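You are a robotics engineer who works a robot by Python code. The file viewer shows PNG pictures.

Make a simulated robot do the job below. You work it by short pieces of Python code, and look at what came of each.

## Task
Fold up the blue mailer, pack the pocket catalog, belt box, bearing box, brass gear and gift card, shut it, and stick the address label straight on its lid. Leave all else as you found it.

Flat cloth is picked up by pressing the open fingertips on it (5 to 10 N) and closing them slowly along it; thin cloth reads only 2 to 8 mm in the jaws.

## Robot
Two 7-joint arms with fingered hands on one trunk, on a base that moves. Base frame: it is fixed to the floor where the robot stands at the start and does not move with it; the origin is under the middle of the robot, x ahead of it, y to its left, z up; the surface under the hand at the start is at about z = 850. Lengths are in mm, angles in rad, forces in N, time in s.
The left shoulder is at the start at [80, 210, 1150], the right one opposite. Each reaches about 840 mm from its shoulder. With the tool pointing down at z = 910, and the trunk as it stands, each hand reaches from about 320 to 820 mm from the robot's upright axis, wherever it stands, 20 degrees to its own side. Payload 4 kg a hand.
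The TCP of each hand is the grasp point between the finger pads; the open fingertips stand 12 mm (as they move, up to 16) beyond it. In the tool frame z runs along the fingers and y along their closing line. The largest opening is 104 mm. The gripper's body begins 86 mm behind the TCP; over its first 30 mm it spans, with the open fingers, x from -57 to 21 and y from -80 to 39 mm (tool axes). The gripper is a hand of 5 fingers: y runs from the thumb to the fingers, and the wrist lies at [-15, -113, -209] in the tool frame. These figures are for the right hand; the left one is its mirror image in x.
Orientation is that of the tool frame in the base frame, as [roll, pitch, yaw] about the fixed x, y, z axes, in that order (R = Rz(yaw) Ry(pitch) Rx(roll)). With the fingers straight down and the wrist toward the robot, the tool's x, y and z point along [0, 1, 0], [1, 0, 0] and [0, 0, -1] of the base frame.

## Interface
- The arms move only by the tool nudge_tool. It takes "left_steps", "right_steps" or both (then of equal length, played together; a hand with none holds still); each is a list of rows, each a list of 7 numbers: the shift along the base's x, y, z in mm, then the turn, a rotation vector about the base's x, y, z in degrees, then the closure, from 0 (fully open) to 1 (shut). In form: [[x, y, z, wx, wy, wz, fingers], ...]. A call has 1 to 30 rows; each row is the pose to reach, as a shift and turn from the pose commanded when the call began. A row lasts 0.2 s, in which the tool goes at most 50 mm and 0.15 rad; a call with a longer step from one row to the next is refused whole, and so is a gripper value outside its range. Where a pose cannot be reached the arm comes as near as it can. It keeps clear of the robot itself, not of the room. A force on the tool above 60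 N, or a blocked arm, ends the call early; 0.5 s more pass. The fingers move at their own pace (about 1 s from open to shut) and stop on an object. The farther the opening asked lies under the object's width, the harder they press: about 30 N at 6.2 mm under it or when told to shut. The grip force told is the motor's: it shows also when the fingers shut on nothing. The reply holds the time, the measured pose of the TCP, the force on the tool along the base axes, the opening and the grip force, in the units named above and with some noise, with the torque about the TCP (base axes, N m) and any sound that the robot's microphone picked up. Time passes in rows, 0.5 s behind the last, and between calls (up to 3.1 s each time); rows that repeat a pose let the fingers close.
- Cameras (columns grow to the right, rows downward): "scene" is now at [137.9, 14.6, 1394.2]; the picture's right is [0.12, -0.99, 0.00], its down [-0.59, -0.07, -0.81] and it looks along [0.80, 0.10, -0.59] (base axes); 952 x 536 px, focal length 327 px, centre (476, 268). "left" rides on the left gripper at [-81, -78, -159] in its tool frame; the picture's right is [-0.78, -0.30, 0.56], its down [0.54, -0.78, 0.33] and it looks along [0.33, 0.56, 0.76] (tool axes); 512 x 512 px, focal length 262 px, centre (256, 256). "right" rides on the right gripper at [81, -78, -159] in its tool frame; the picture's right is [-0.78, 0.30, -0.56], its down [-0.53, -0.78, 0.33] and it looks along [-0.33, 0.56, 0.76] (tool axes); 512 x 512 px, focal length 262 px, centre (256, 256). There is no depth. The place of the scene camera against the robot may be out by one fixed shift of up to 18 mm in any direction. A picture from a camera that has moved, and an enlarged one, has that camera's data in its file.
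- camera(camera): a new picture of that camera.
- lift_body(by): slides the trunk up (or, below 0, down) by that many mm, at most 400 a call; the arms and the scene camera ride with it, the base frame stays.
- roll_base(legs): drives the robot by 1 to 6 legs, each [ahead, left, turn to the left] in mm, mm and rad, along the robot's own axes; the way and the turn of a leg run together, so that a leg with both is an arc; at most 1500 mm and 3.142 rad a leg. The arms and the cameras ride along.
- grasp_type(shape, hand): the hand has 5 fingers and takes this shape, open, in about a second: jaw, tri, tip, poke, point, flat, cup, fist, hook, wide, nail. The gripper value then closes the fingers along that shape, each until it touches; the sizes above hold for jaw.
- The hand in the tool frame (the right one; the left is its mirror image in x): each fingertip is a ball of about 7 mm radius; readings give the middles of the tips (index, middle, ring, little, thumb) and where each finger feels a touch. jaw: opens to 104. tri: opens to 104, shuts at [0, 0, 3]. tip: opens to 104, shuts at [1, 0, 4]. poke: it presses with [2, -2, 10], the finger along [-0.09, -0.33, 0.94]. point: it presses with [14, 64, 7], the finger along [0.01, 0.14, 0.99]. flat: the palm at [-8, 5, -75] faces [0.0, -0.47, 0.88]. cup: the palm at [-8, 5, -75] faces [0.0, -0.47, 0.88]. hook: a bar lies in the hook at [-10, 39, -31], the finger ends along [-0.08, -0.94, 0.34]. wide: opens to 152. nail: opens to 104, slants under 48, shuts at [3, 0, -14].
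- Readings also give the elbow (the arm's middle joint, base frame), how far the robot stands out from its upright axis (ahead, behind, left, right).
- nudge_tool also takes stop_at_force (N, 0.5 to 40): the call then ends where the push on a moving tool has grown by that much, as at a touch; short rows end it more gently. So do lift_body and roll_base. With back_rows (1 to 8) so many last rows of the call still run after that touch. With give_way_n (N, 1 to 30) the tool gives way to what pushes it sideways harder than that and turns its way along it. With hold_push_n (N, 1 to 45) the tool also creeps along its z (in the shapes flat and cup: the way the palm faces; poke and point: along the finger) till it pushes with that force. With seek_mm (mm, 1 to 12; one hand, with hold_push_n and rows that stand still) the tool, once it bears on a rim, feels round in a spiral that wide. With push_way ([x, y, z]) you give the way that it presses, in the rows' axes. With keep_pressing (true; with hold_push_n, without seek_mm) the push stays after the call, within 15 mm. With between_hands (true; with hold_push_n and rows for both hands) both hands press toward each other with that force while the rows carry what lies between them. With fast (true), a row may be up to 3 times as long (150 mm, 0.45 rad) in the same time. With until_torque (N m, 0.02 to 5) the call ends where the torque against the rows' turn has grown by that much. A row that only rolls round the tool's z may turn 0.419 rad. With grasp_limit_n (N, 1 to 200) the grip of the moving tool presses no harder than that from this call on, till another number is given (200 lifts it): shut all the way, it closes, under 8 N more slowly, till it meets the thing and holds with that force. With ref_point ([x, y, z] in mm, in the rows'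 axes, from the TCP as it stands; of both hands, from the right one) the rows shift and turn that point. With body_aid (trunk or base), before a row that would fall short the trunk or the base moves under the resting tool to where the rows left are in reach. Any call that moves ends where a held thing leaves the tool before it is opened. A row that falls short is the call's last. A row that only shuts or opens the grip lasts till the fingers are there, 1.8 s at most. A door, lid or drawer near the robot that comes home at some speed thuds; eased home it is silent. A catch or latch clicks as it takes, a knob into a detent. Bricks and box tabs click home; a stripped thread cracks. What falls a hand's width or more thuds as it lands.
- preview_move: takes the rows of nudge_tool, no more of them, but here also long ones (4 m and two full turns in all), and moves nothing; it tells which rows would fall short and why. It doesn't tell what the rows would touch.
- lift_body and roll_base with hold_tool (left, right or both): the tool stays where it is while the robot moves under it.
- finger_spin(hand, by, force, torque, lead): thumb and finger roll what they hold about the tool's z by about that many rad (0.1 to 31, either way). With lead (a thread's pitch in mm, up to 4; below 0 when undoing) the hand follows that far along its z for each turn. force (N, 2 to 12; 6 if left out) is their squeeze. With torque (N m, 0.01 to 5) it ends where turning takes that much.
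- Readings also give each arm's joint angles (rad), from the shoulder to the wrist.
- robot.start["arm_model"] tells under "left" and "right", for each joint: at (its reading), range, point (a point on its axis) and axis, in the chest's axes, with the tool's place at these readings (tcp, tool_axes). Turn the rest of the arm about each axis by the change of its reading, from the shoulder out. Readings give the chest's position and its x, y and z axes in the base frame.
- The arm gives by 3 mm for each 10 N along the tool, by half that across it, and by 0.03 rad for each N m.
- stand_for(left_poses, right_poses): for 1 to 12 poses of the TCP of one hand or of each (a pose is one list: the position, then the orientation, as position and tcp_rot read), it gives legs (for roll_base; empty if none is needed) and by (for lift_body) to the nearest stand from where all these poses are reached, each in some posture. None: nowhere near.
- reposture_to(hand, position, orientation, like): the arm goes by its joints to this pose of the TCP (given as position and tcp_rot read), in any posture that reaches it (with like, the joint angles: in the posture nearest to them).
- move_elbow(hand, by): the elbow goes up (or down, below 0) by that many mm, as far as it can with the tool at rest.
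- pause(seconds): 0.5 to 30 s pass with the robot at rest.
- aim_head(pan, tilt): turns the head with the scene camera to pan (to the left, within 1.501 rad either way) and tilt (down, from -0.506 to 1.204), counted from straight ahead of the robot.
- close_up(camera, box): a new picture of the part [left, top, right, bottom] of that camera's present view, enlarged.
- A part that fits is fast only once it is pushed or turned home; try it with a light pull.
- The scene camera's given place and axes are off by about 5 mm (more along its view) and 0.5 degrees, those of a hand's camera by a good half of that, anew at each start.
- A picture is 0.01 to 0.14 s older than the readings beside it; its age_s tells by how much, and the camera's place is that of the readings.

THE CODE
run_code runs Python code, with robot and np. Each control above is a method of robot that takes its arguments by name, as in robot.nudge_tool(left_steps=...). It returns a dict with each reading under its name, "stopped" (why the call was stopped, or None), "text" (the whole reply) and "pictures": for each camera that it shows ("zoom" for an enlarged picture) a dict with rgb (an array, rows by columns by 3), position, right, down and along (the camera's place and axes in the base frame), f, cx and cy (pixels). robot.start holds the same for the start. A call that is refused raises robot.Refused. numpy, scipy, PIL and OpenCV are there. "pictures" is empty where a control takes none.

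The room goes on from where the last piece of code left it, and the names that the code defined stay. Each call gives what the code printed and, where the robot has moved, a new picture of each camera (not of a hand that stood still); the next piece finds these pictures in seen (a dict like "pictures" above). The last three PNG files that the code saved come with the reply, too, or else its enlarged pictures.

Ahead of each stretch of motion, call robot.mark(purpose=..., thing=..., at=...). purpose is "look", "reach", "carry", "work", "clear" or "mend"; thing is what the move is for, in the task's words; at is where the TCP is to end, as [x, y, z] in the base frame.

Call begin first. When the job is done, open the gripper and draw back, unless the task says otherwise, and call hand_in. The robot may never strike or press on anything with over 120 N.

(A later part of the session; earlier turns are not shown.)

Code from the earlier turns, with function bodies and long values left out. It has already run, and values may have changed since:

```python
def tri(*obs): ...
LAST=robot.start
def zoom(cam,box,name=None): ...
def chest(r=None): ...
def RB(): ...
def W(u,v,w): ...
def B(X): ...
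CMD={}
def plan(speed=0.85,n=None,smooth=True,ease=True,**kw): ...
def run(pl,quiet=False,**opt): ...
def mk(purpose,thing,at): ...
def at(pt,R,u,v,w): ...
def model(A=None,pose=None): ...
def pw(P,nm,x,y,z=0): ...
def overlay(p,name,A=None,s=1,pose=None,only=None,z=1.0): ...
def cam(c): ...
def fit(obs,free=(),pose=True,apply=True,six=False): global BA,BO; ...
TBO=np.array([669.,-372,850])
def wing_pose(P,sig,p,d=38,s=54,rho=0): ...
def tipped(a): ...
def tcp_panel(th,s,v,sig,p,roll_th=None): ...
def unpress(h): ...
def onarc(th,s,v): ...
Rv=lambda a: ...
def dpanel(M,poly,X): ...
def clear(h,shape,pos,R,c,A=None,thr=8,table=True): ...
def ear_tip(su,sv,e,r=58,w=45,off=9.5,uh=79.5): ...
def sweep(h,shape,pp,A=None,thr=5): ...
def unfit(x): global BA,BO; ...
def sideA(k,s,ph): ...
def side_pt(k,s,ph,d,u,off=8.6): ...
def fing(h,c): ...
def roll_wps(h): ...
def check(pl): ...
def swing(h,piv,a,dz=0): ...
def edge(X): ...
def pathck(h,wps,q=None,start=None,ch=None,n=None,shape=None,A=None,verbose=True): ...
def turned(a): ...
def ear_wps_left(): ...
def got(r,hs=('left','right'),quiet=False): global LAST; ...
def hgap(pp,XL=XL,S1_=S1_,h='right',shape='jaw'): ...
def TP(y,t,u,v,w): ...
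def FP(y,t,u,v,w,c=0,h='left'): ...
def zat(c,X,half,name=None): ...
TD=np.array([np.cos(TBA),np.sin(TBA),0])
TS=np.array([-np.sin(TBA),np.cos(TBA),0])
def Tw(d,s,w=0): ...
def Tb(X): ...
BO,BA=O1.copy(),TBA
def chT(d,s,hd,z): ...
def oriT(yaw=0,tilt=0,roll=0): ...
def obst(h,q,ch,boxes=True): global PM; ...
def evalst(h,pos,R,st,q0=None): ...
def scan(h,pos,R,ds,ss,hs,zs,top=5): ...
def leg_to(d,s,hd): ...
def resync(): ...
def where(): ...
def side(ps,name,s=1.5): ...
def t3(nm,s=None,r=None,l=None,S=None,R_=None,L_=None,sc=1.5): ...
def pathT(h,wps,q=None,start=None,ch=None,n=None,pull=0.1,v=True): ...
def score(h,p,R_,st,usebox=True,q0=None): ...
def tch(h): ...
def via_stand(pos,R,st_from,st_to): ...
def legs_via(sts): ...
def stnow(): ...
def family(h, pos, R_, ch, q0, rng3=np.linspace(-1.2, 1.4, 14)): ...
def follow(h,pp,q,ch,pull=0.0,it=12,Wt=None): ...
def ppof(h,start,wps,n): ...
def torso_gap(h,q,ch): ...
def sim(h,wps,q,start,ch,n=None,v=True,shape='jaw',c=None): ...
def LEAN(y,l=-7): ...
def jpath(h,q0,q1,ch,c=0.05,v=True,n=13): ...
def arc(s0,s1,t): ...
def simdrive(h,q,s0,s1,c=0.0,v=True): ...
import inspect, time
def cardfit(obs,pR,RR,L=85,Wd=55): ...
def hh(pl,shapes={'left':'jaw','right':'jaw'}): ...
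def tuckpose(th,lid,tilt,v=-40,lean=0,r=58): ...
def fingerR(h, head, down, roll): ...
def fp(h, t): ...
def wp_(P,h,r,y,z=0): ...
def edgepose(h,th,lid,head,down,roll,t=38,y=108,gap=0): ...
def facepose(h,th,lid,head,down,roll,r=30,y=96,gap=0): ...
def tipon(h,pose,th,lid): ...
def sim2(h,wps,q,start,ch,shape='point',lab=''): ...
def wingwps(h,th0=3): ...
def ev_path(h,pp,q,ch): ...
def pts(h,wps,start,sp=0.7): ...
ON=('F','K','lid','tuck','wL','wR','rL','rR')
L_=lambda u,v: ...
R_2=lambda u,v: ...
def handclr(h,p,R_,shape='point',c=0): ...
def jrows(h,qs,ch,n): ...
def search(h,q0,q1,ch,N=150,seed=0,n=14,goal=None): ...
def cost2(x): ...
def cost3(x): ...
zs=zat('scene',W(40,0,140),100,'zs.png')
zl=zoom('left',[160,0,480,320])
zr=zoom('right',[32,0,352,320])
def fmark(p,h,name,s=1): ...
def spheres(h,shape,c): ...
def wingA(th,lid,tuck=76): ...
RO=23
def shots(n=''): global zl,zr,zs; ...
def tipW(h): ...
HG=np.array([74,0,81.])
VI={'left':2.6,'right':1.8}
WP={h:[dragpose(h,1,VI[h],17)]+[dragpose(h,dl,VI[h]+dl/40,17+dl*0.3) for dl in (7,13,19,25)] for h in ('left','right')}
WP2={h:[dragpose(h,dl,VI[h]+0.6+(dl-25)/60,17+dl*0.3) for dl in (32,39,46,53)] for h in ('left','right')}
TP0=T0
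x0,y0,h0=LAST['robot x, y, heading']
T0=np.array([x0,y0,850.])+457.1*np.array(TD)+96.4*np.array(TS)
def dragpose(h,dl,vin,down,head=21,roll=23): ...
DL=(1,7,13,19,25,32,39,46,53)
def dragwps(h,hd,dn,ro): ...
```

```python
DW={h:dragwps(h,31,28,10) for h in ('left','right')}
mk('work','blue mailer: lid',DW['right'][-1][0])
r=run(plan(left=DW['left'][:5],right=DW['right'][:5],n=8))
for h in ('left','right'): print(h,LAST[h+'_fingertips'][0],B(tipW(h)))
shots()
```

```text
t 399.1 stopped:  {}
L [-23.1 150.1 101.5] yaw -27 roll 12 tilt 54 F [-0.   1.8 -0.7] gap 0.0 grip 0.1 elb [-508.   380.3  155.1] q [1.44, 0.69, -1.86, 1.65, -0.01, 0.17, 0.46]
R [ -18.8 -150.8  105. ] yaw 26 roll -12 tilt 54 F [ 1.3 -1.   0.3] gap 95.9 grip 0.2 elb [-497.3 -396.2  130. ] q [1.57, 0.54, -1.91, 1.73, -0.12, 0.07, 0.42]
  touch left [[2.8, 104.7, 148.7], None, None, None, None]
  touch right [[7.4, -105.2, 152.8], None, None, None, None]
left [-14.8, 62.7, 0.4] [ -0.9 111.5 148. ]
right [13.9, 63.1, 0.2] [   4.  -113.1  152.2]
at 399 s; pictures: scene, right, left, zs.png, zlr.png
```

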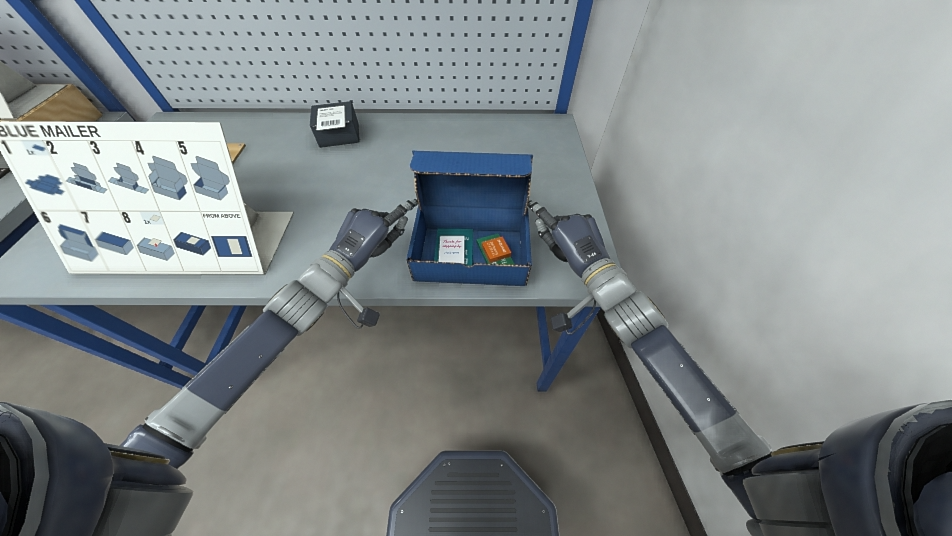

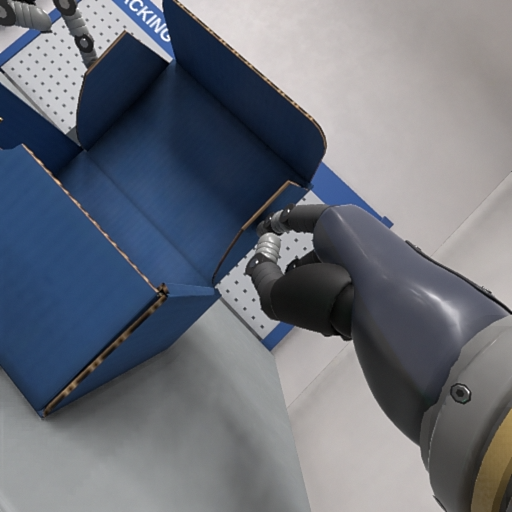

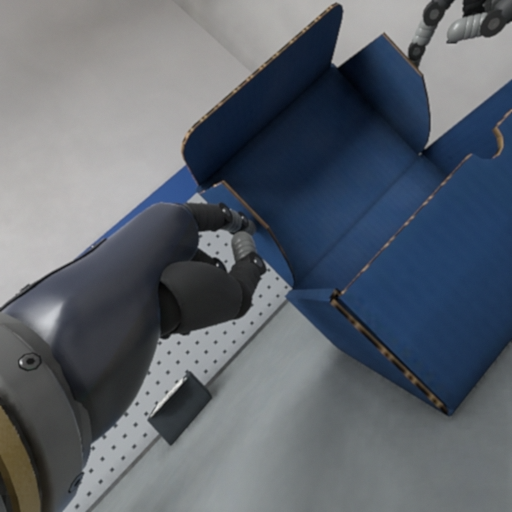

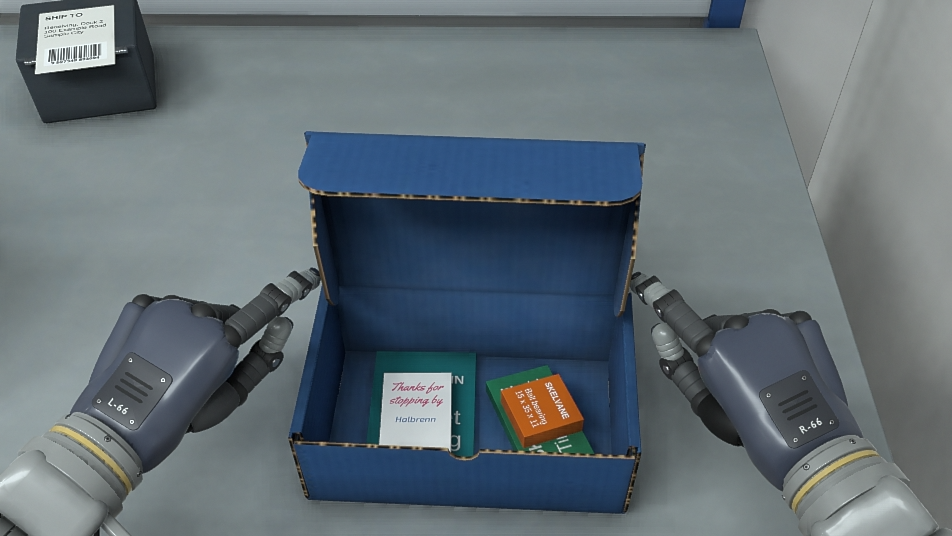

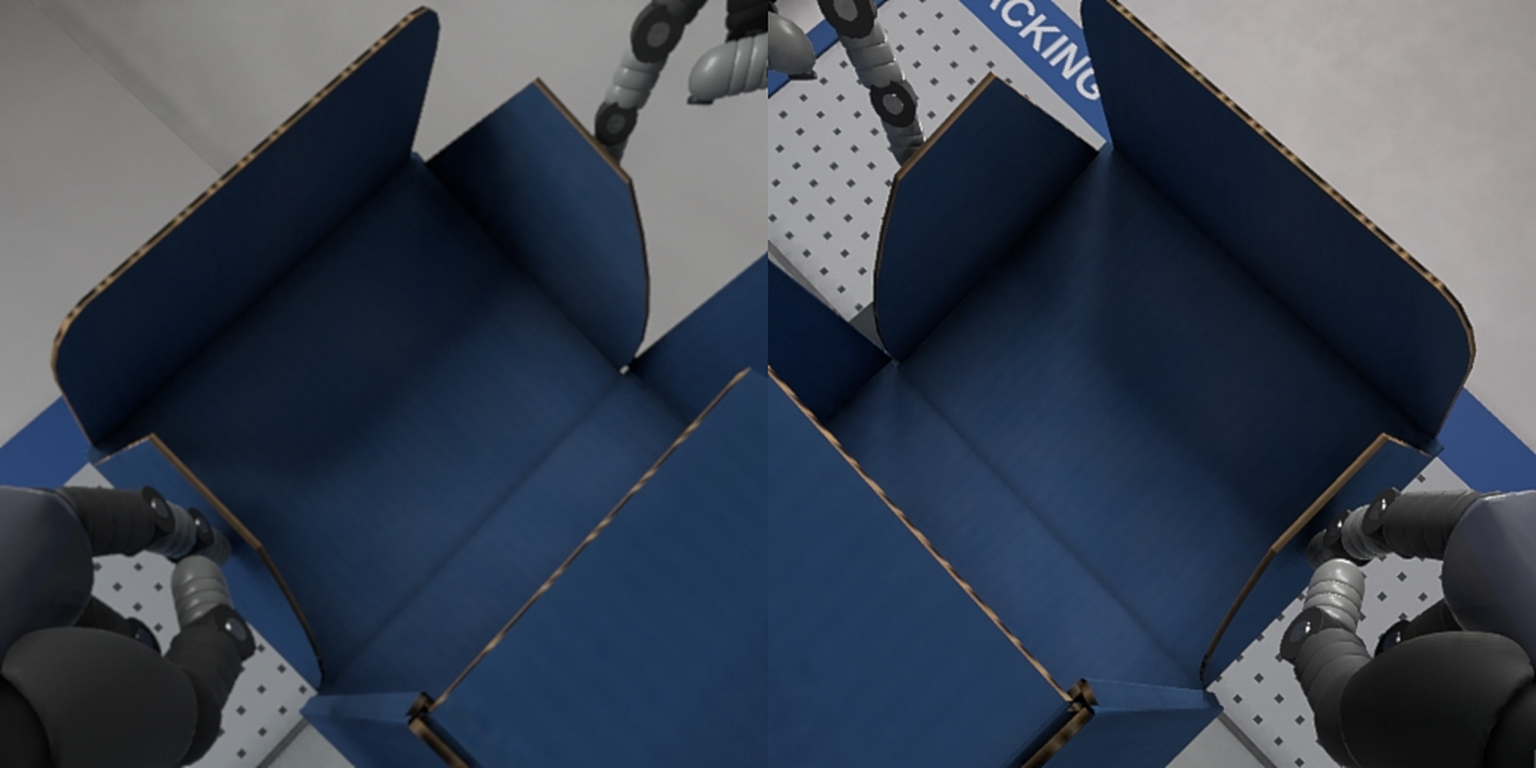

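```python
obs=[(zs,'F',0,-119,307,498),(zs,'F',77.5,-119,291,441),(zs,'F',77.5,119,638,457),(zs,'F',0,119,625,511),(zs,'lid',150,112,305,131),(zs,'lid',150,-112,645,144),(zs,'wL',69,-119,316,247),(zs,'wL',69,-66,329,303),(zs,'wR',69,119,633,258),(zs,'wR',69,66,621,314),(zs,'tuck',72,85,325,193),(zs,'tuck',72,-85,614,204),
 (zl,'wL',69,-119,*L_(153,436)),(zl,'wL',69,-66,*L_(259,547)),(zl,'wR',69,66,*L_(629,181)),(zl,'wR',69,119,*L_(538,78)),(zl,'lid',150,-112,*L_(415,153)),(zl,'lid',150,112,*L_(86,453)),(zl,'F',77.5,-119,*L_(410,718)),(zl,'lid',0,-100,*L_(612,388)),
 (zr,'wR',69,119,*R_2(1385,435)),(zr,'wR',69,66,*R_2(1274,552)),(zr,'wL',69,-66,*R_2(897,180)),(zr,'wL',69,-119,*R_2(991,74)),(zr,'lid',150,112,*R_2(1108,140)),(zr,'lid',150,-112,*R_2(1444,449)),(zr,'F',77.5,119,*R_2(1090,709))]
obs=[o for o in obs if not(o[1]=='lid' and o[2]==0)]
x=fit(obs,free=('lid','K','wL','wR','tuck','F'),apply=True); PM=model()
for h in ('left','right'):
    M=PM['wL' if h=='left' else 'wR'][0]; print(h,B(tipW(h)),(np.linalg.inv(M)@np.r_[tipW(h),1])[:3].round(1))
print('hinge',B(pw(PM,'lid',0,0)),'top',B(pw(PM,'lid',150,0)))
print(B(tri((zl,*L_(625,371)),(zr,*R_2(1207,690)))[0]),B(tri((zl,*L_(318,692)),(zr,*R_2(895,361)))[0]))
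print(B(tri((zl,*L_(415,153)),(zr,*R_2(1444,449)),(zs,645,144))[0]),B(tri((zl,*L_(86,453)),(zr,*R_2(1108,140)),(zs,305,131))[0]))
overlay(zl,'ovl.png',s=2,only=ON); overlay(zr,'ovr.png',s=2,only=ON)
```

```text
pose [-4.6  2.5 -0.1  0.  -0.  -0. ] {'lid': -1.3, 'K': 96.0, 'wL': 99.4, 'wR': 94.0, 'tuck': 76.6, 'F': 88.3} res [1.6 1.6 1.5 3.1 2.7 4.1 0.8 1.5 1.7 1.6 0.6 0.4 0.2 1.1 0.6 2.5 2.3 4.1 3.7 0.4 0.7 1.4 1.  3.1 2.  3.1]
left [  3.4 109.  148. ] [ 58.9 -73.7  -8.7]
right [   8.8 -115.6  152.2] [53.2 77.4 -9.3]
hinge [68.8  0.  79.6] top [ 56.4   0.  229.1]
[  68.6 -111.    83.4] [ 68.2 110.4  84.1]
[  55.5 -110.   231.1] [ 54.7 109.4 231.5]
at 399 s; pictures: ovl.png, ovr.png
```

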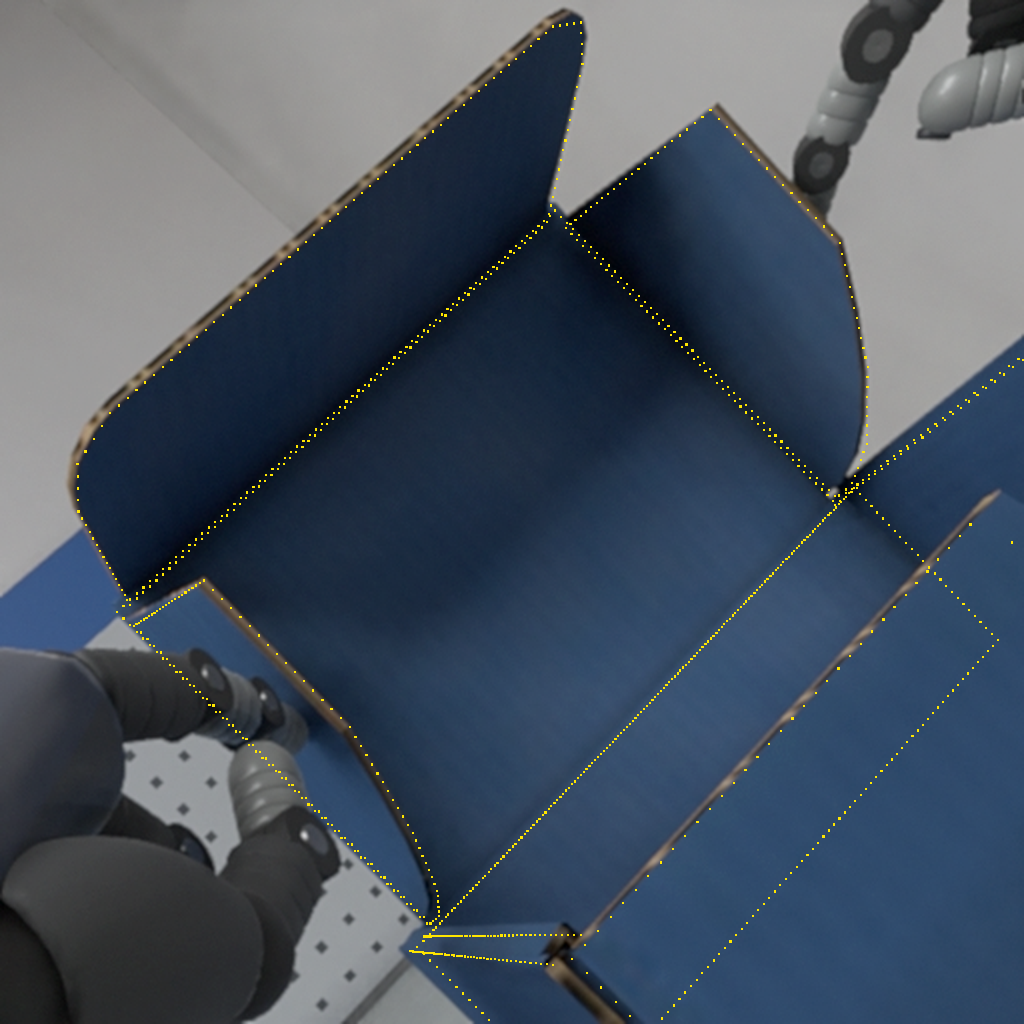

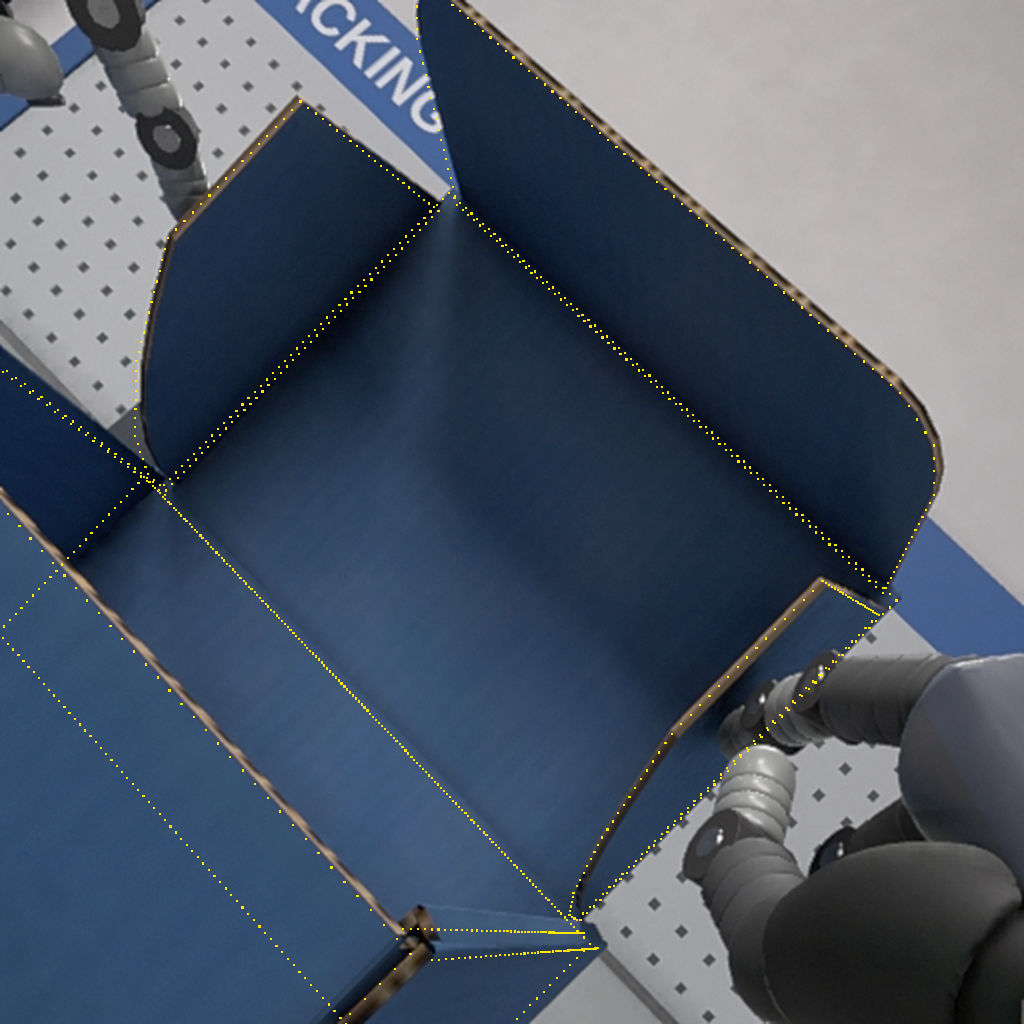

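```python
def wA(th,tot,K=93): return {'wL':th,'wR':th,'lid':tot-K,'K':K,'tuck':77}
def fpose(h,th,tot,head,down,roll,r=13,y=127,gap=0,K=93):
    P=model(wA(th,tot,K)); R_=fingerR(h,head,down,roll); c_,rad=fp(h,0)
    return wp_(P,h,r,y,-(rad+1.25+gap))-R_@c_,R_
WP={}
for h in ('left','right'):
    WP[h]=[fpose(h,78,94,29,20,10,r=50,y=82,gap=3),fpose(h,64,92,32,18,8,r=32,y=104,gap=3),fpose(h,64,92,34,16,6,r=15,y=127,gap=4)]
    print([B(w[0]+w[1]@fp(h,0)[0]).round().tolist() for w in WP[h]])
    q,e=sim2(h,WP[h],np.array(LAST[h+'_joint angles']),CMD[h],chest())
    print([clear(h,'point',*w,0,wA(66,92),thr=6) for w in WP[h]])
    ws=[fpose(h,92,tot,34-(tot-93)*0.03,16+(tot-93)*0.25,6,gap=-6) for tot in (93,105,120,135,148)]
    sim2(h,ws,q,e,chest()); Q=np.array(follow(h,pts(h,ws,e),q,chest())); print('q6 min',Q[:,5].min())
    print([[c_ for c_ in clear(h,'point',*w,0,wA(92,tot),thr=10) if c_[1]!='itip'] for w,tot in zip(ws,(93,105,120,135,148))])
```

```text
[[21.0, 132.0, 158.0], [46.0, 134.0, 183.0], [60.0, 128.0, 207.0]]
     l card 130 table 82 box 63 margin 0.47 torso 105 err 0.0 dqmax 0.08 sum 1.6 [1.12, 0.9, -1.64, 1.39, 0.12, 0.4, 0.65] elb [-290.  331.  198.]
[[(-8, 'iDIP', 'wL'), (-8, 'itip', 'wL')], [(4, 'itip', 'wL'), (6, 'iDIP', 'wL')], [(4, 'itip', 'wL')]]
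     l card 141 table 95 box 64 margin 0.36 torso 110 err 0.0 dqmax 0.11 sum 1.6 [1.51, 0.92, -2.02, 1.77, 0.05, 0.14, 0.62] elb [-378.  355.  209.]
q6 min 0.1411286551988121
[[(3, 'iDIP', 'wL')], [(3, 'iDIP', 'wL')], [(3, 'iDIP', 'wL')], [(3, 'iDIP', 'wL'), (9, 'iDIP', 'tuck'), (10, 'iDIP', 'lid')], [(2, 'iDIP', 'wL'), (6, 'iDIP', 'lid'), (8, 'iDIP', 'tuck')]]
[[21.0, -132.0, 158.0], [46.0, -134.0, 183.0], [60.0, -128.0, 207.0]]
     r card 600 table 95 box 69 margin 0.36 torso 96 err 0.0 dqmax 0.11 sum 1.6 [1.21, 0.75, -1.62, 1.53, 0.02, 0.25, 0.6] elb [-321. -509.  166.]
[[(-8, 'iDIP', 'wR'), (-8, 'itip', 'wR')], [(4, 'itip', 'wR'), (6, 'iDIP', 'wR')], [(4, 'itip', 'wR')]]
     r card 601 table 101 box 58 margin 0.22 torso 103 err 0.0 dqmax 0.12 sum 1.8 [1.65, 0.76, -2.09, 1.88, -0.04, -0.02, 0.55] elb [-410. -521.  172.]
q6 min -0.016596051491617882
[[(3, 'iDIP', 'wR')], [(3, 'iDIP', 'wR')], [(3, 'iDIP', 'wR')], [(3, 'iDIP', 'wR'), (9, 'iDIP', 'tuck'), (10, 'iDIP', 'lid')], [(2, 'iDIP', 'wR'), (6, 'iDIP', 'lid'), (8, 'iDIP', 'tuck')]]
at 399 s; pictures: none, as the robot has not moved
```

```python
mk('mend','blue mailer: lid wings',WP['right'][-1][0])
r=run(plan(left=WP['left'],right=WP['right'],n=8))
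for h in ('left','right'): print(h,LAST[h+'_fingertips'][0],B(tipW(h)))
shots()
```

```text
t 401.1 stopped:  {}
L [ 46.4 162.7 154.5] yaw -32 roll 8 tilt 60 F [ 0.3  0.6 -0.8] gap 0.0 grip 0.1 elb [-428.1  407.5  198. ] q [1.13, 0.89, -1.64, 1.41, 0.12, 0.39, 0.64]
R [  43.5 -160.2  155.8] yaw 32 roll -8 tilt 60 F [-1.1 -0.5  0.1] gap 95.9 grip 0.1 elb [-419.  -435.4  166.8] q [1.22, 0.76, -1.63, 1.55, 0.03, 0.24, 0.6]
left [-14.8, 62.7, 0.4] [ 61.3 127.  206. ]
right [14.3, 62.6, 0.2] [  58.6 -125.1  207.4]
at 401 s; pictures: scene, right, left, zs.png, zlr.png
```

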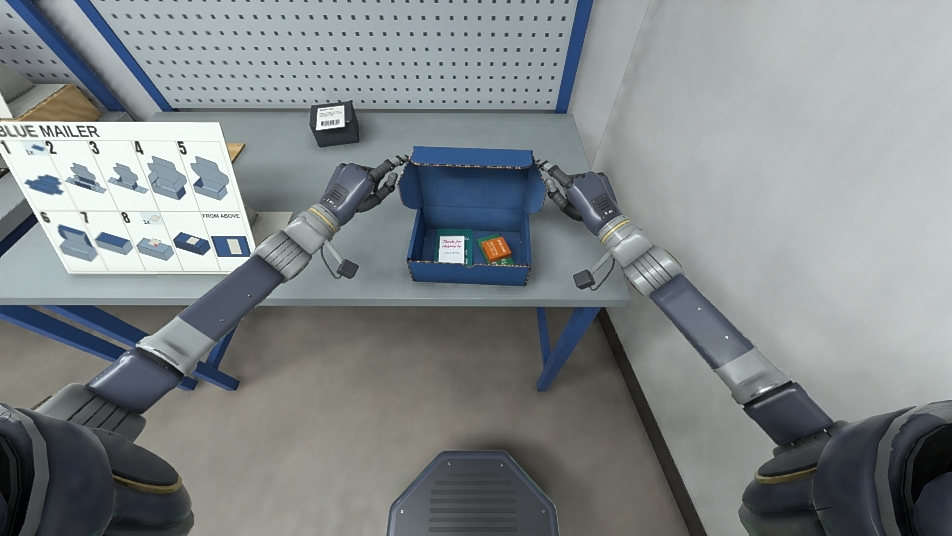

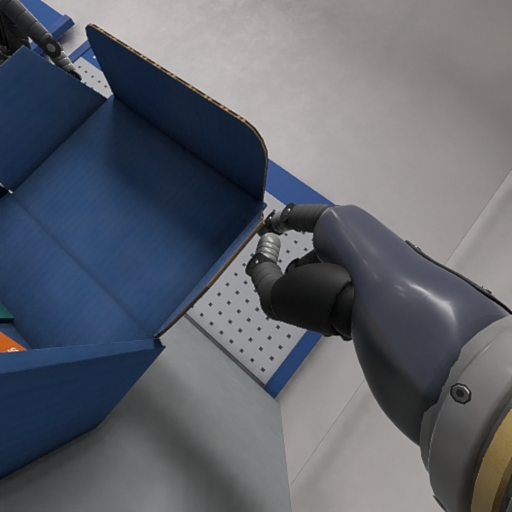

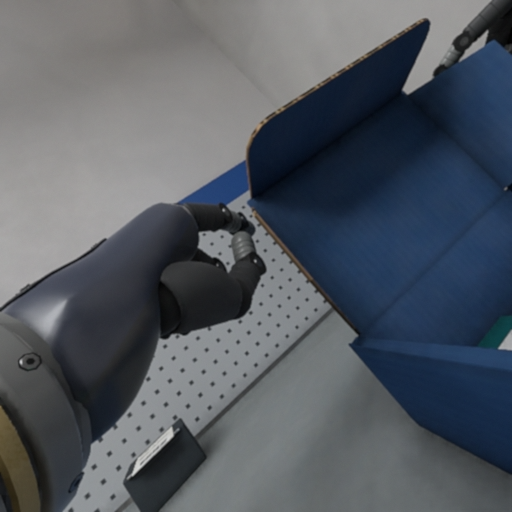

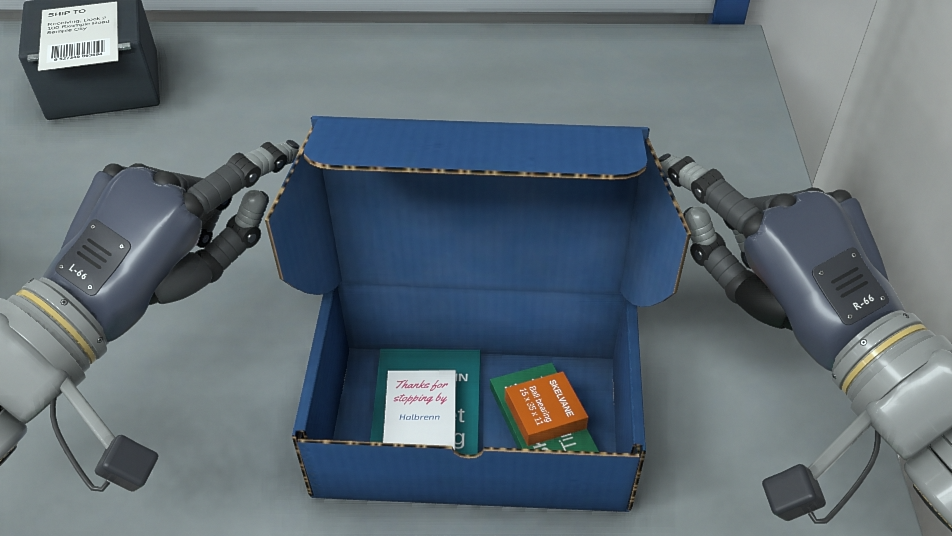

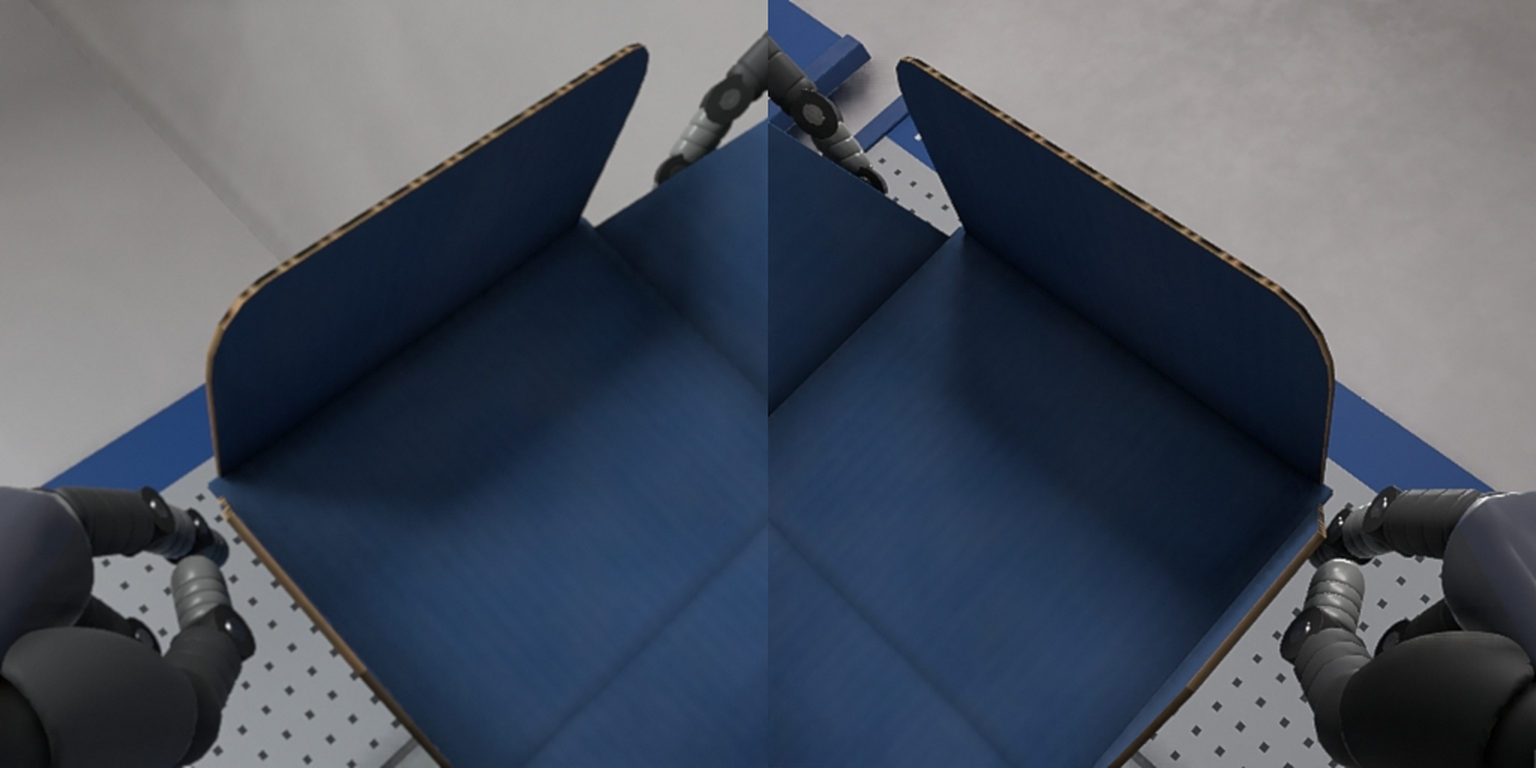

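```python
zl=zoom('left',[192,0,512,320]); zr=zoom('right',[0,0,320,320]); sl=seen['left']; sr=seen['right']
obs=[(zs,'F',0,-119,311,496),(zs,'F',77.5,-119,295,439),(zs,'F',77.5,119,641,454),(zs,'F',0,119,628,509),(zs,'lid',150,112,312,116),(zs,'lid',150,-112,649,128),(zs,'wL',69,-119,267,222),(zs,'wL',69,-66,282,280),(zs,'wR',69,119,690,234),(zs,'wR',69,66,675,291),(zs,'tuck',72,85,331,169),(zs,'tuck',72,-85,617,178)]
fl=lambda u,v:(160+u*320/768,v*320/768); fr=lambda u,v:(32+(u-768)*320/768,v*320/768)
obs+=[(sl,'lid',150,112,*fl(210,483)),(sl,'lid',150,-112,*fl(584,218)),(sl,'wL',69,-119,*fl(226,511)),(sl,'wL',69,-66,*fl(364,675)),(sl,'wR',69,119,493,41),
      (sr,'lid',150,-112,*fr(1332,490)),(sr,'lid',150,112,*fr(962,229)),(sr,'wR',69,119,*fr(1322,536)),(sr,'wR',69,66,*fr(1189,690)),(sr,'wL',69,-119,22,48)]
x=fit(obs,free=('lid','K','wL','wR','tuck','F'),apply=True); PM=model()
for h in ('left','right'):
    M=PM['wL' if h=='left' else 'wR'][0]; print(h,B(tipW(h)),(np.linalg.inv(M)@np.r_[tipW(h),1])[:3].round(1))
print('hinge',B(pw(PM,'lid',0,0)),'top',B(pw(PM,'lid',150,0)))
print('corners',B(tri((sl,*fl(210,483)),(sr,*fr(962,229)))[0]),B(tri((sl,*fl(584,218)),(sr,*fr(1332,490)))[0]))
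print('notch',B(tri((sl,358,338),(sr,10,192))[0]),B(tri((sl,505,188),(sr,156,340))[0]))
overlay(sl,'ovl.png',s=2,only=ON+('base',)); overlay(sr,'ovr.png',s=2,only=ON+('base',))
```

```text
pose [ 0.4  0.2 -0.1  0.  -0.  -0. ] {'lid': -3.2, 'K': 93.9, 'wL': 69.1, 'wR': 65.6, 'tuck': 77.3, 'F': 87.1} res [1.3 0.7 0.5 2.1 2.  3.7 2.  0.9 1.3 3.2 1.  1.1 3.5 1.9 2.9 1.2 1.9 3.2 3.4 1.2 0.9 1.1]
left [ 60.7 126.8 206. ] [  14.7 -126.3  -12.4]
right [  58.4 -125.2  207.4] [ 16.9 127.7  -9.1]
hinge [71.6 -0.  79.8] top [ 69.7  -0.  229.8]
corners [ 68.9 109.4 232.3] [  66.8 -111.1  231.4]
notch [ 72.8 114.2  81.7] [  71.6 -113.8   82.4]
at 401 s; pictures: ovl.png, ovr.png
```

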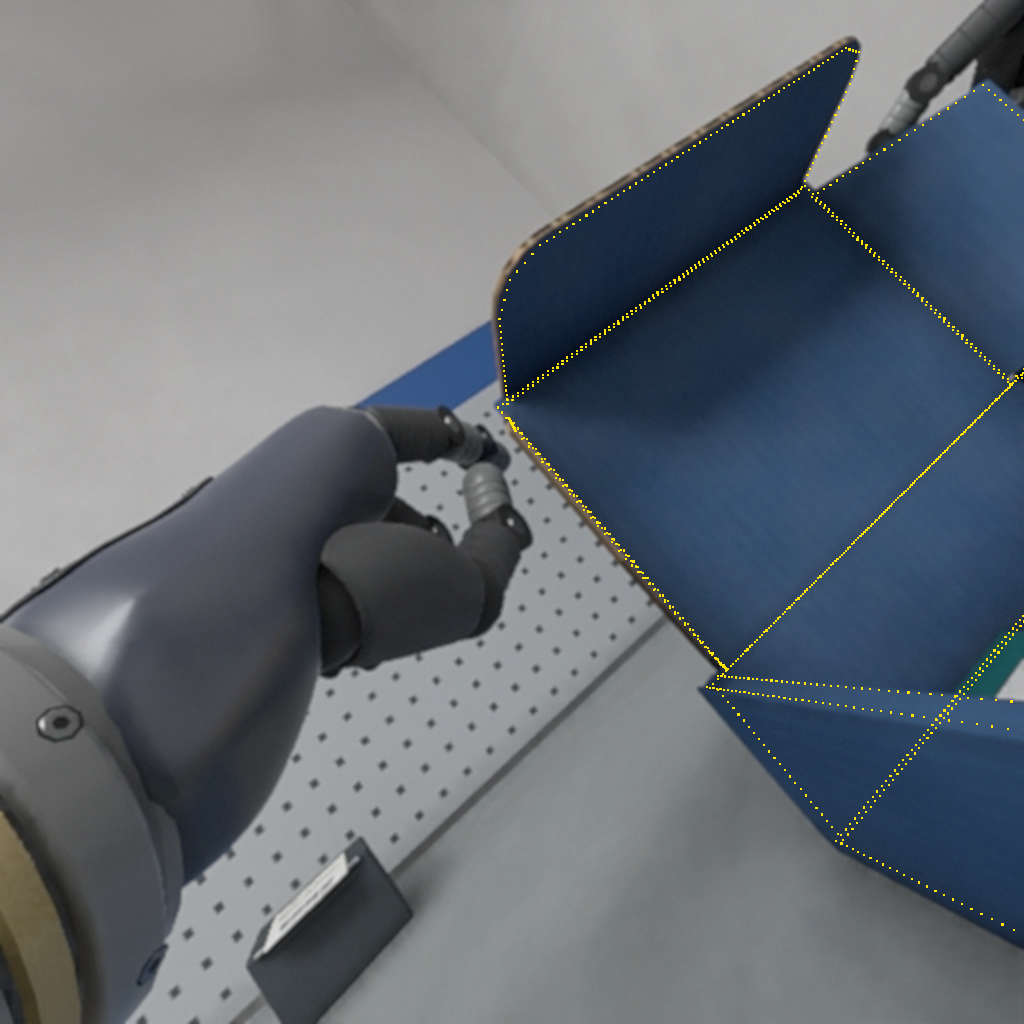

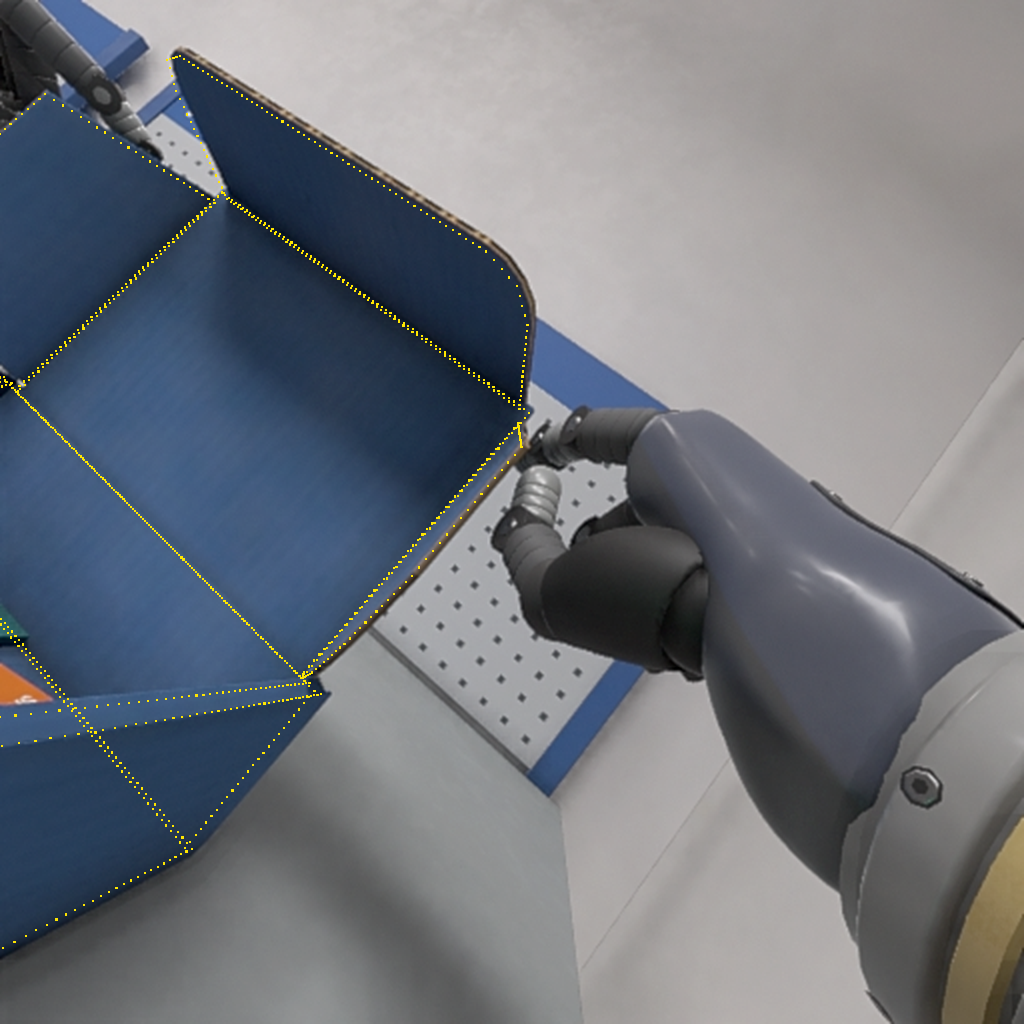

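```python
WP={}
for h in ('left','right'):
    m=1 if h=='left' else -1; R_=CMD[h][1]; tp=fp(h,0)[0]
    WP[h]=[(at(tp,R_,57,m*122.5,207),R_),(at(tp,R_,52.5,m*113,207),R_)]
mk('work','blue mailer: lid wings',WP['right'][-1][0])
pl=plan(left=WP['left'],right=WP['right'],n=5)
for h in pl: pl[h]+=pl[h][-1:]
r=run(pl)
for h in ('left','right'): print(h,LAST[h+'_fingertips'][0],B(tipW(h)),B(CMD[h][0]+CMD[h][1]@fp(h,0)[0]))
def shots():
    global zs,sl,sr
    zs=zat('scene',W(10,0,140),95,'zs.png'); sl=cam('left'); sr=cam('right'); side([sl,sr],'zlr.png')
shots()
```

```text
t 402.8 stopped:  {}
L [ 36.9 150.7 155.7] yaw -32 roll 8 tilt 60 F [-0.5  5.   0.8] gap 96.0 grip 0.1 elb [-437.6  403.5  190.1] q [1.15, 0.86, -1.64, 1.46, 0.11, 0.35, 0.62]
R [  36.4 -149.3  154.3] yaw 32 roll -7 tilt 60 F [ 0.9 -6.9 -0.3] gap 95.9 grip 0.1 elb [-424.  -424.9  155.7] q [1.23, 0.71, -1.63, 1.58, 0.02, 0.21, 0.57]
  touch left [[58.1, 111.6, 208.3], None, None, None, None]
  touch right [[57.5, -110.7, 207.7], None, None, None, None]
left [-11.5, 60.6, -0.2] [ 52.7 119.4 206.4] [ 52.5 113.  207. ]
right [10.9, 61.7, -0.6] [  52.7 -118.8  206.6] [  52.5 -113.   207. ]
at 403 s; pictures: scene, right, left, zs.png, zlr.png
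```

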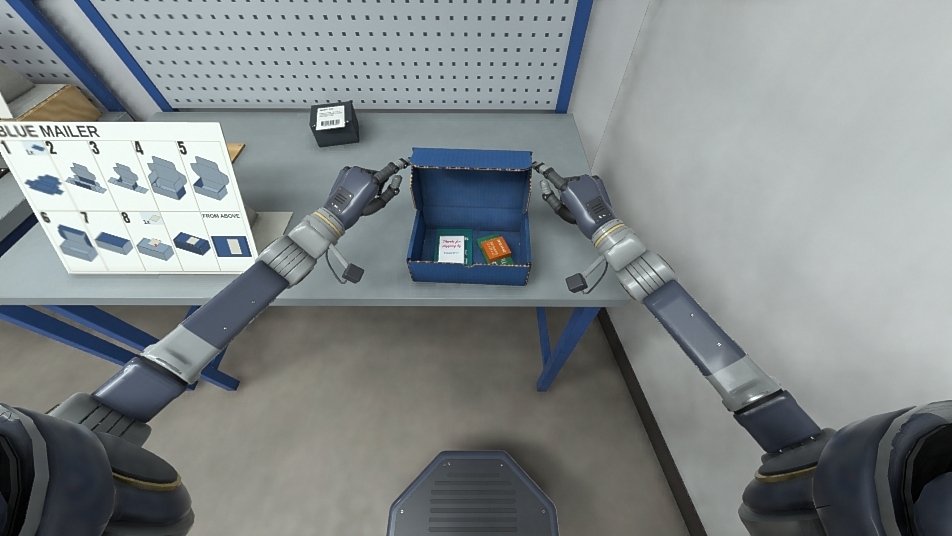

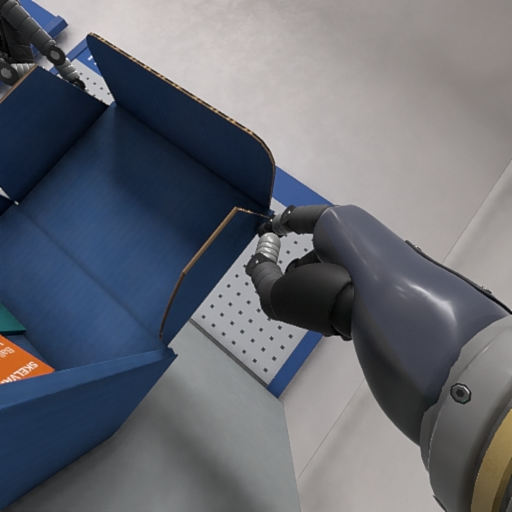

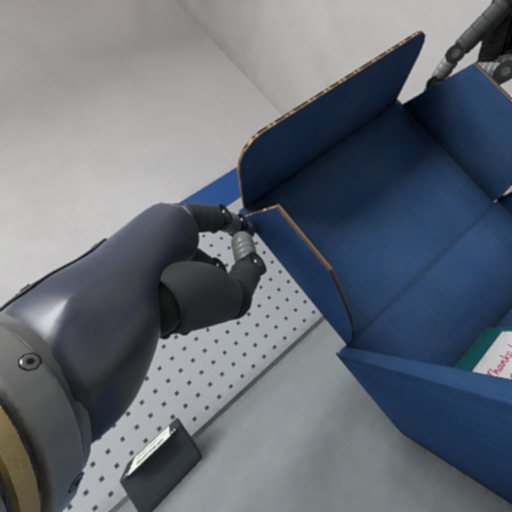

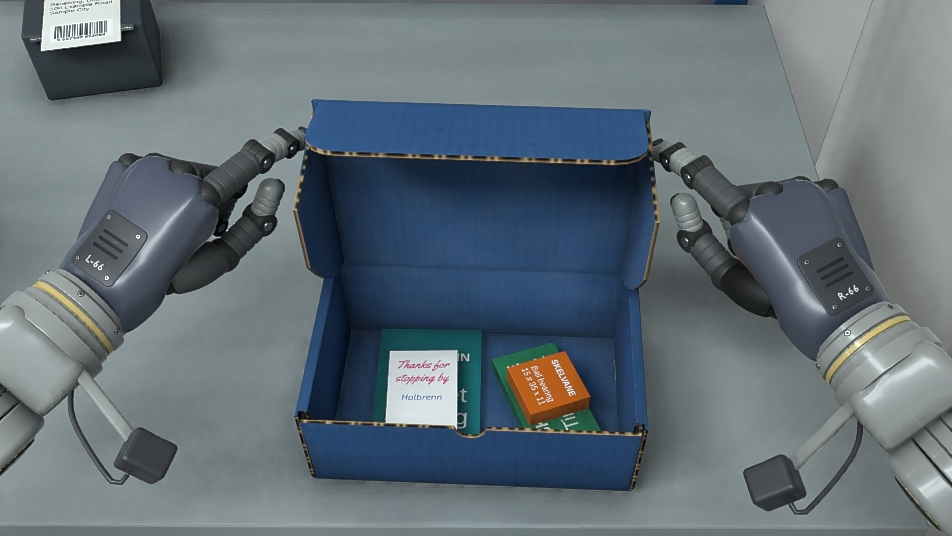

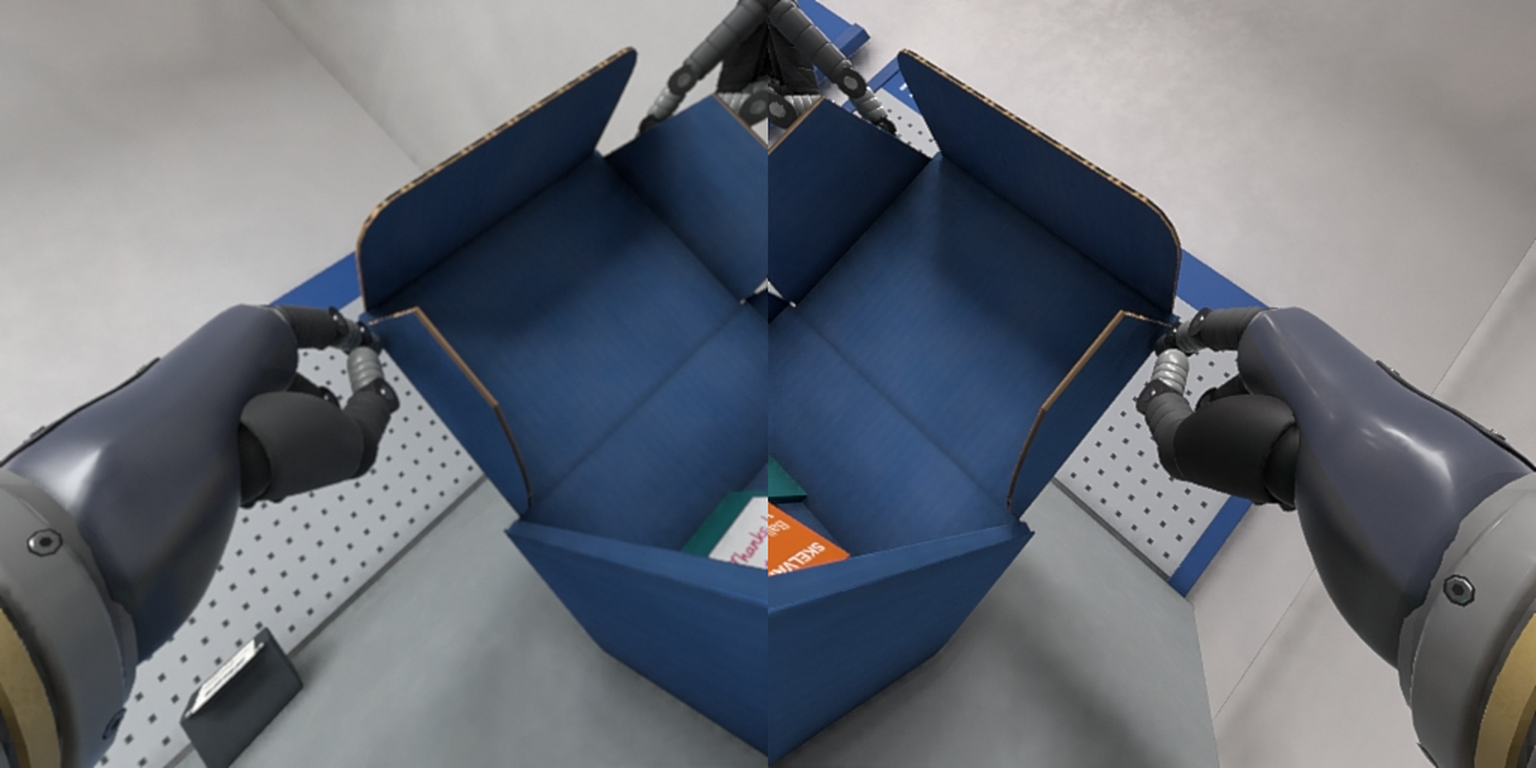

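```python
obs=[(zs,'F',0,-119,315,477),(zs,'F',77.5,-119,297,420),(zs,'F',77.5,119,644,434),(zs,'F',0,119,632,489),(zs,'lid',150,112,313,100),(zs,'lid',150,-112,651,111),(zs,'wL',69,-119,295,210),(zs,'wL',69,-66,309,267),(zs,'wR',69,119,658,222),(zs,'wR',69,66,646,279),
 (sl,'wL',69,-119,*L_(416,309)),(sl,'wL',69,-66,*L_(496,405)),(sl,'wR',69,119,*L_(716,96)),(sl,'lid',150,-112,*L_(598,151)),
 (sr,'wR',69,119,*R_2(1124,312)),(sr,'wR',69,66,*R_2(1044,409)),(sr,'wL',69,-119,*R_2(822,98)),(sr,'lid',150,112,*R_2(938,151))]
x=fit(obs,free=('lid','K','wL','wR'),apply=True); PM=model()
for h in ('left','right'):
    M=PM['wL' if h=='left' else 'wR'][0]; print(h,B(tipW(h)),(np.linalg.inv(M)@np.r_[tipW(h),1])[:3].round(1))
print('hinge',B(pw(PM,'lid',0,0)),'top',B(pw(PM,'lid',150,0)))
HG=np.array([70,0,81.]); TP0={h:B(CMD[h][0]+CMD[h][1]@fp(h,0)[0]) for h in ('left','right')}; print(TP0)
DL=(2,9,17,25,33,41,48,55)
def dragwps(h,hd,dn0,dn1,ro,vin):
    return [dragpose(h,dl,vin+dl/70,dn0+(dn1-dn0)*dl/55,hd,ro) for dl in DL]
for hd,dn0,dn1,ro in ((19,16,28,10),(19,16,16,10),(21,10,16,8),(17,16,22,14)):
  print(hd,dn0,dn1,ro)
  for h in ('left','right'):
    w_=dragwps(h,hd,dn0,dn1,ro,1.0); sim2(h,w_,np.array(LAST[h+'_joint angles']),CMD[h],chest())
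    Q=np.array(follow(h,pts(h,w_,CMD[h]),np.array(LAST[h+'_joint angles']),chest())); print('      q6',Q[::2,5].round(2),end=' ')
    for w,dl in zip(w_,DL): print([c for c in clear(h,'point',w[0]+RB()@[0,(2.5 if h=='left' else -2.5),0],w[1],0,wA(90,93+dl,95),thr=6) if c[1] not in('itip','iDIP','iPIP')][:2],end='')
    print()
```

```text
pose [-0.1  0.   0.3  0.  -0.   0. ] {'lid': -3.5, 'K': 94.9, 'wL': 87.6, 'wR': 87.6} res [0.5 1.4 0.3 2.5 1.8 3.4 3.9 3.4 2.6 3.6 3.4 2.7 3.8 1.2 3.3 3.1 2.1 3.1]
left [ 53.5 119.1 206.4] [  14.2 -127.1   -8.5]
right [  52.1 -119.2  206.6] [ 15.6 127.2  -8.5]
hinge [70.3  0.  79.7] top [ 66.8  -0.  229.7]
{'left': array([ 53.2, 112.6, 207. ]), 'right': array([  51.9, -113.4,  207. ])}
19 16 28 10
     l card 153 table 98 box 42 margin 0.09 torso 85 err 0.0 dqmax 0.17 sum 3.0 [1.78, 0.61, -2.13, 1.89, -0.04, -0.07, 0.36] elb [-430.  285.  146.]
      q6 [ 0.3  0.1 -0.  -0.1] [(6, 'ttip', 'wL')][(6, 'ttip', 'wL')][][][][][][]
     r card 556 table 105 box 43 margin 0.00 torso 71 err 44.6 dqmax 0.24 sum 4.2 [1.87, 0.53, -2.33, 1.96, -0.65, -0.18, 0.83] elb [-438. -460.  132.]
      q6 [ 0.2 -0.  -0.1 -0.2] [][][][][][][][]
19 16 16 10
     l card 153 table 89 box 41 margin 0.00 torso 78 err 17.8 dqmax 0.19 sum 3.7 [1.87, 0.49, -2.22, 1.71, 0.11, 0.29, 0.08] elb [-435.  252.  126.]
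      q6 [0.3 0.1 0.1 0.2] [(6, 'ttip', 'wL')][(6, 'ttip', 'wL')][(6, 'ttip', 'wL')][][][][][]
     r card 524 table 92 box 43 margin 0.00 torso 65 err 106.0 dqmax 0.55 sum 5.8 [1.87, 0.53, -2.37, 1.77, 0.93, 0.36, -0.76] elb [-438. -462.  133.]
      q6 [0.2 0.  0.  0.3] [][][][][][][][]
21 10 16 8
     l card 151 table 81 box 42 margin 0.00 torso 78 err 10.3 dqmax 0.21 sum 3.1 [1.87, 0.49, -2.2, 1.7, 0.02, 0.31, 0.21] elb [-435.  252.  126.]
      q6 [0.3 0.3 0.2 0.3] [(6, 'ttip', 'wL')][(6, 'ttip', 'wL')][(6, 'ttip', 'wL')][][][][][]
     r card 548 table 91 box 42 margin 0.00 torso 63 err 48.2 dqmax 0.48 sum 5.1 [1.87, 0.53, -2.35, 1.76, 0.81, 0.34, -0.61] elb [-438. -462.  132.]
      q6 [0.2 0.2 0.2 0.3] [][][][][][][][]
17 16 22 14
     l card 152 table 98 box 41 margin 0.00 torso 83 err 15.2 dqmax 0.17 sum 3.2 [1.87, 0.52, -2.2, 1.82, -0.09, 0.1, 0.24] elb [-438.  259.  131.]
      q6 [0.3 0.1 0.  0.1 0.1] [][][][][][][][]
     r card 504 table 106 box 42 margin 0.00 torso 61 err 178.1 dqmax 0.38 sum 5.2 [1.87, 0.54, -2.57, 1.95, 0.48, 0.12, -0.47] elb [-436. -467.  135.]
      q6 [ 0.2  0.  -0.1  0.   0.1] [][][][][][][][]
at 403 s; pictures: none, as the robot has not moved
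```

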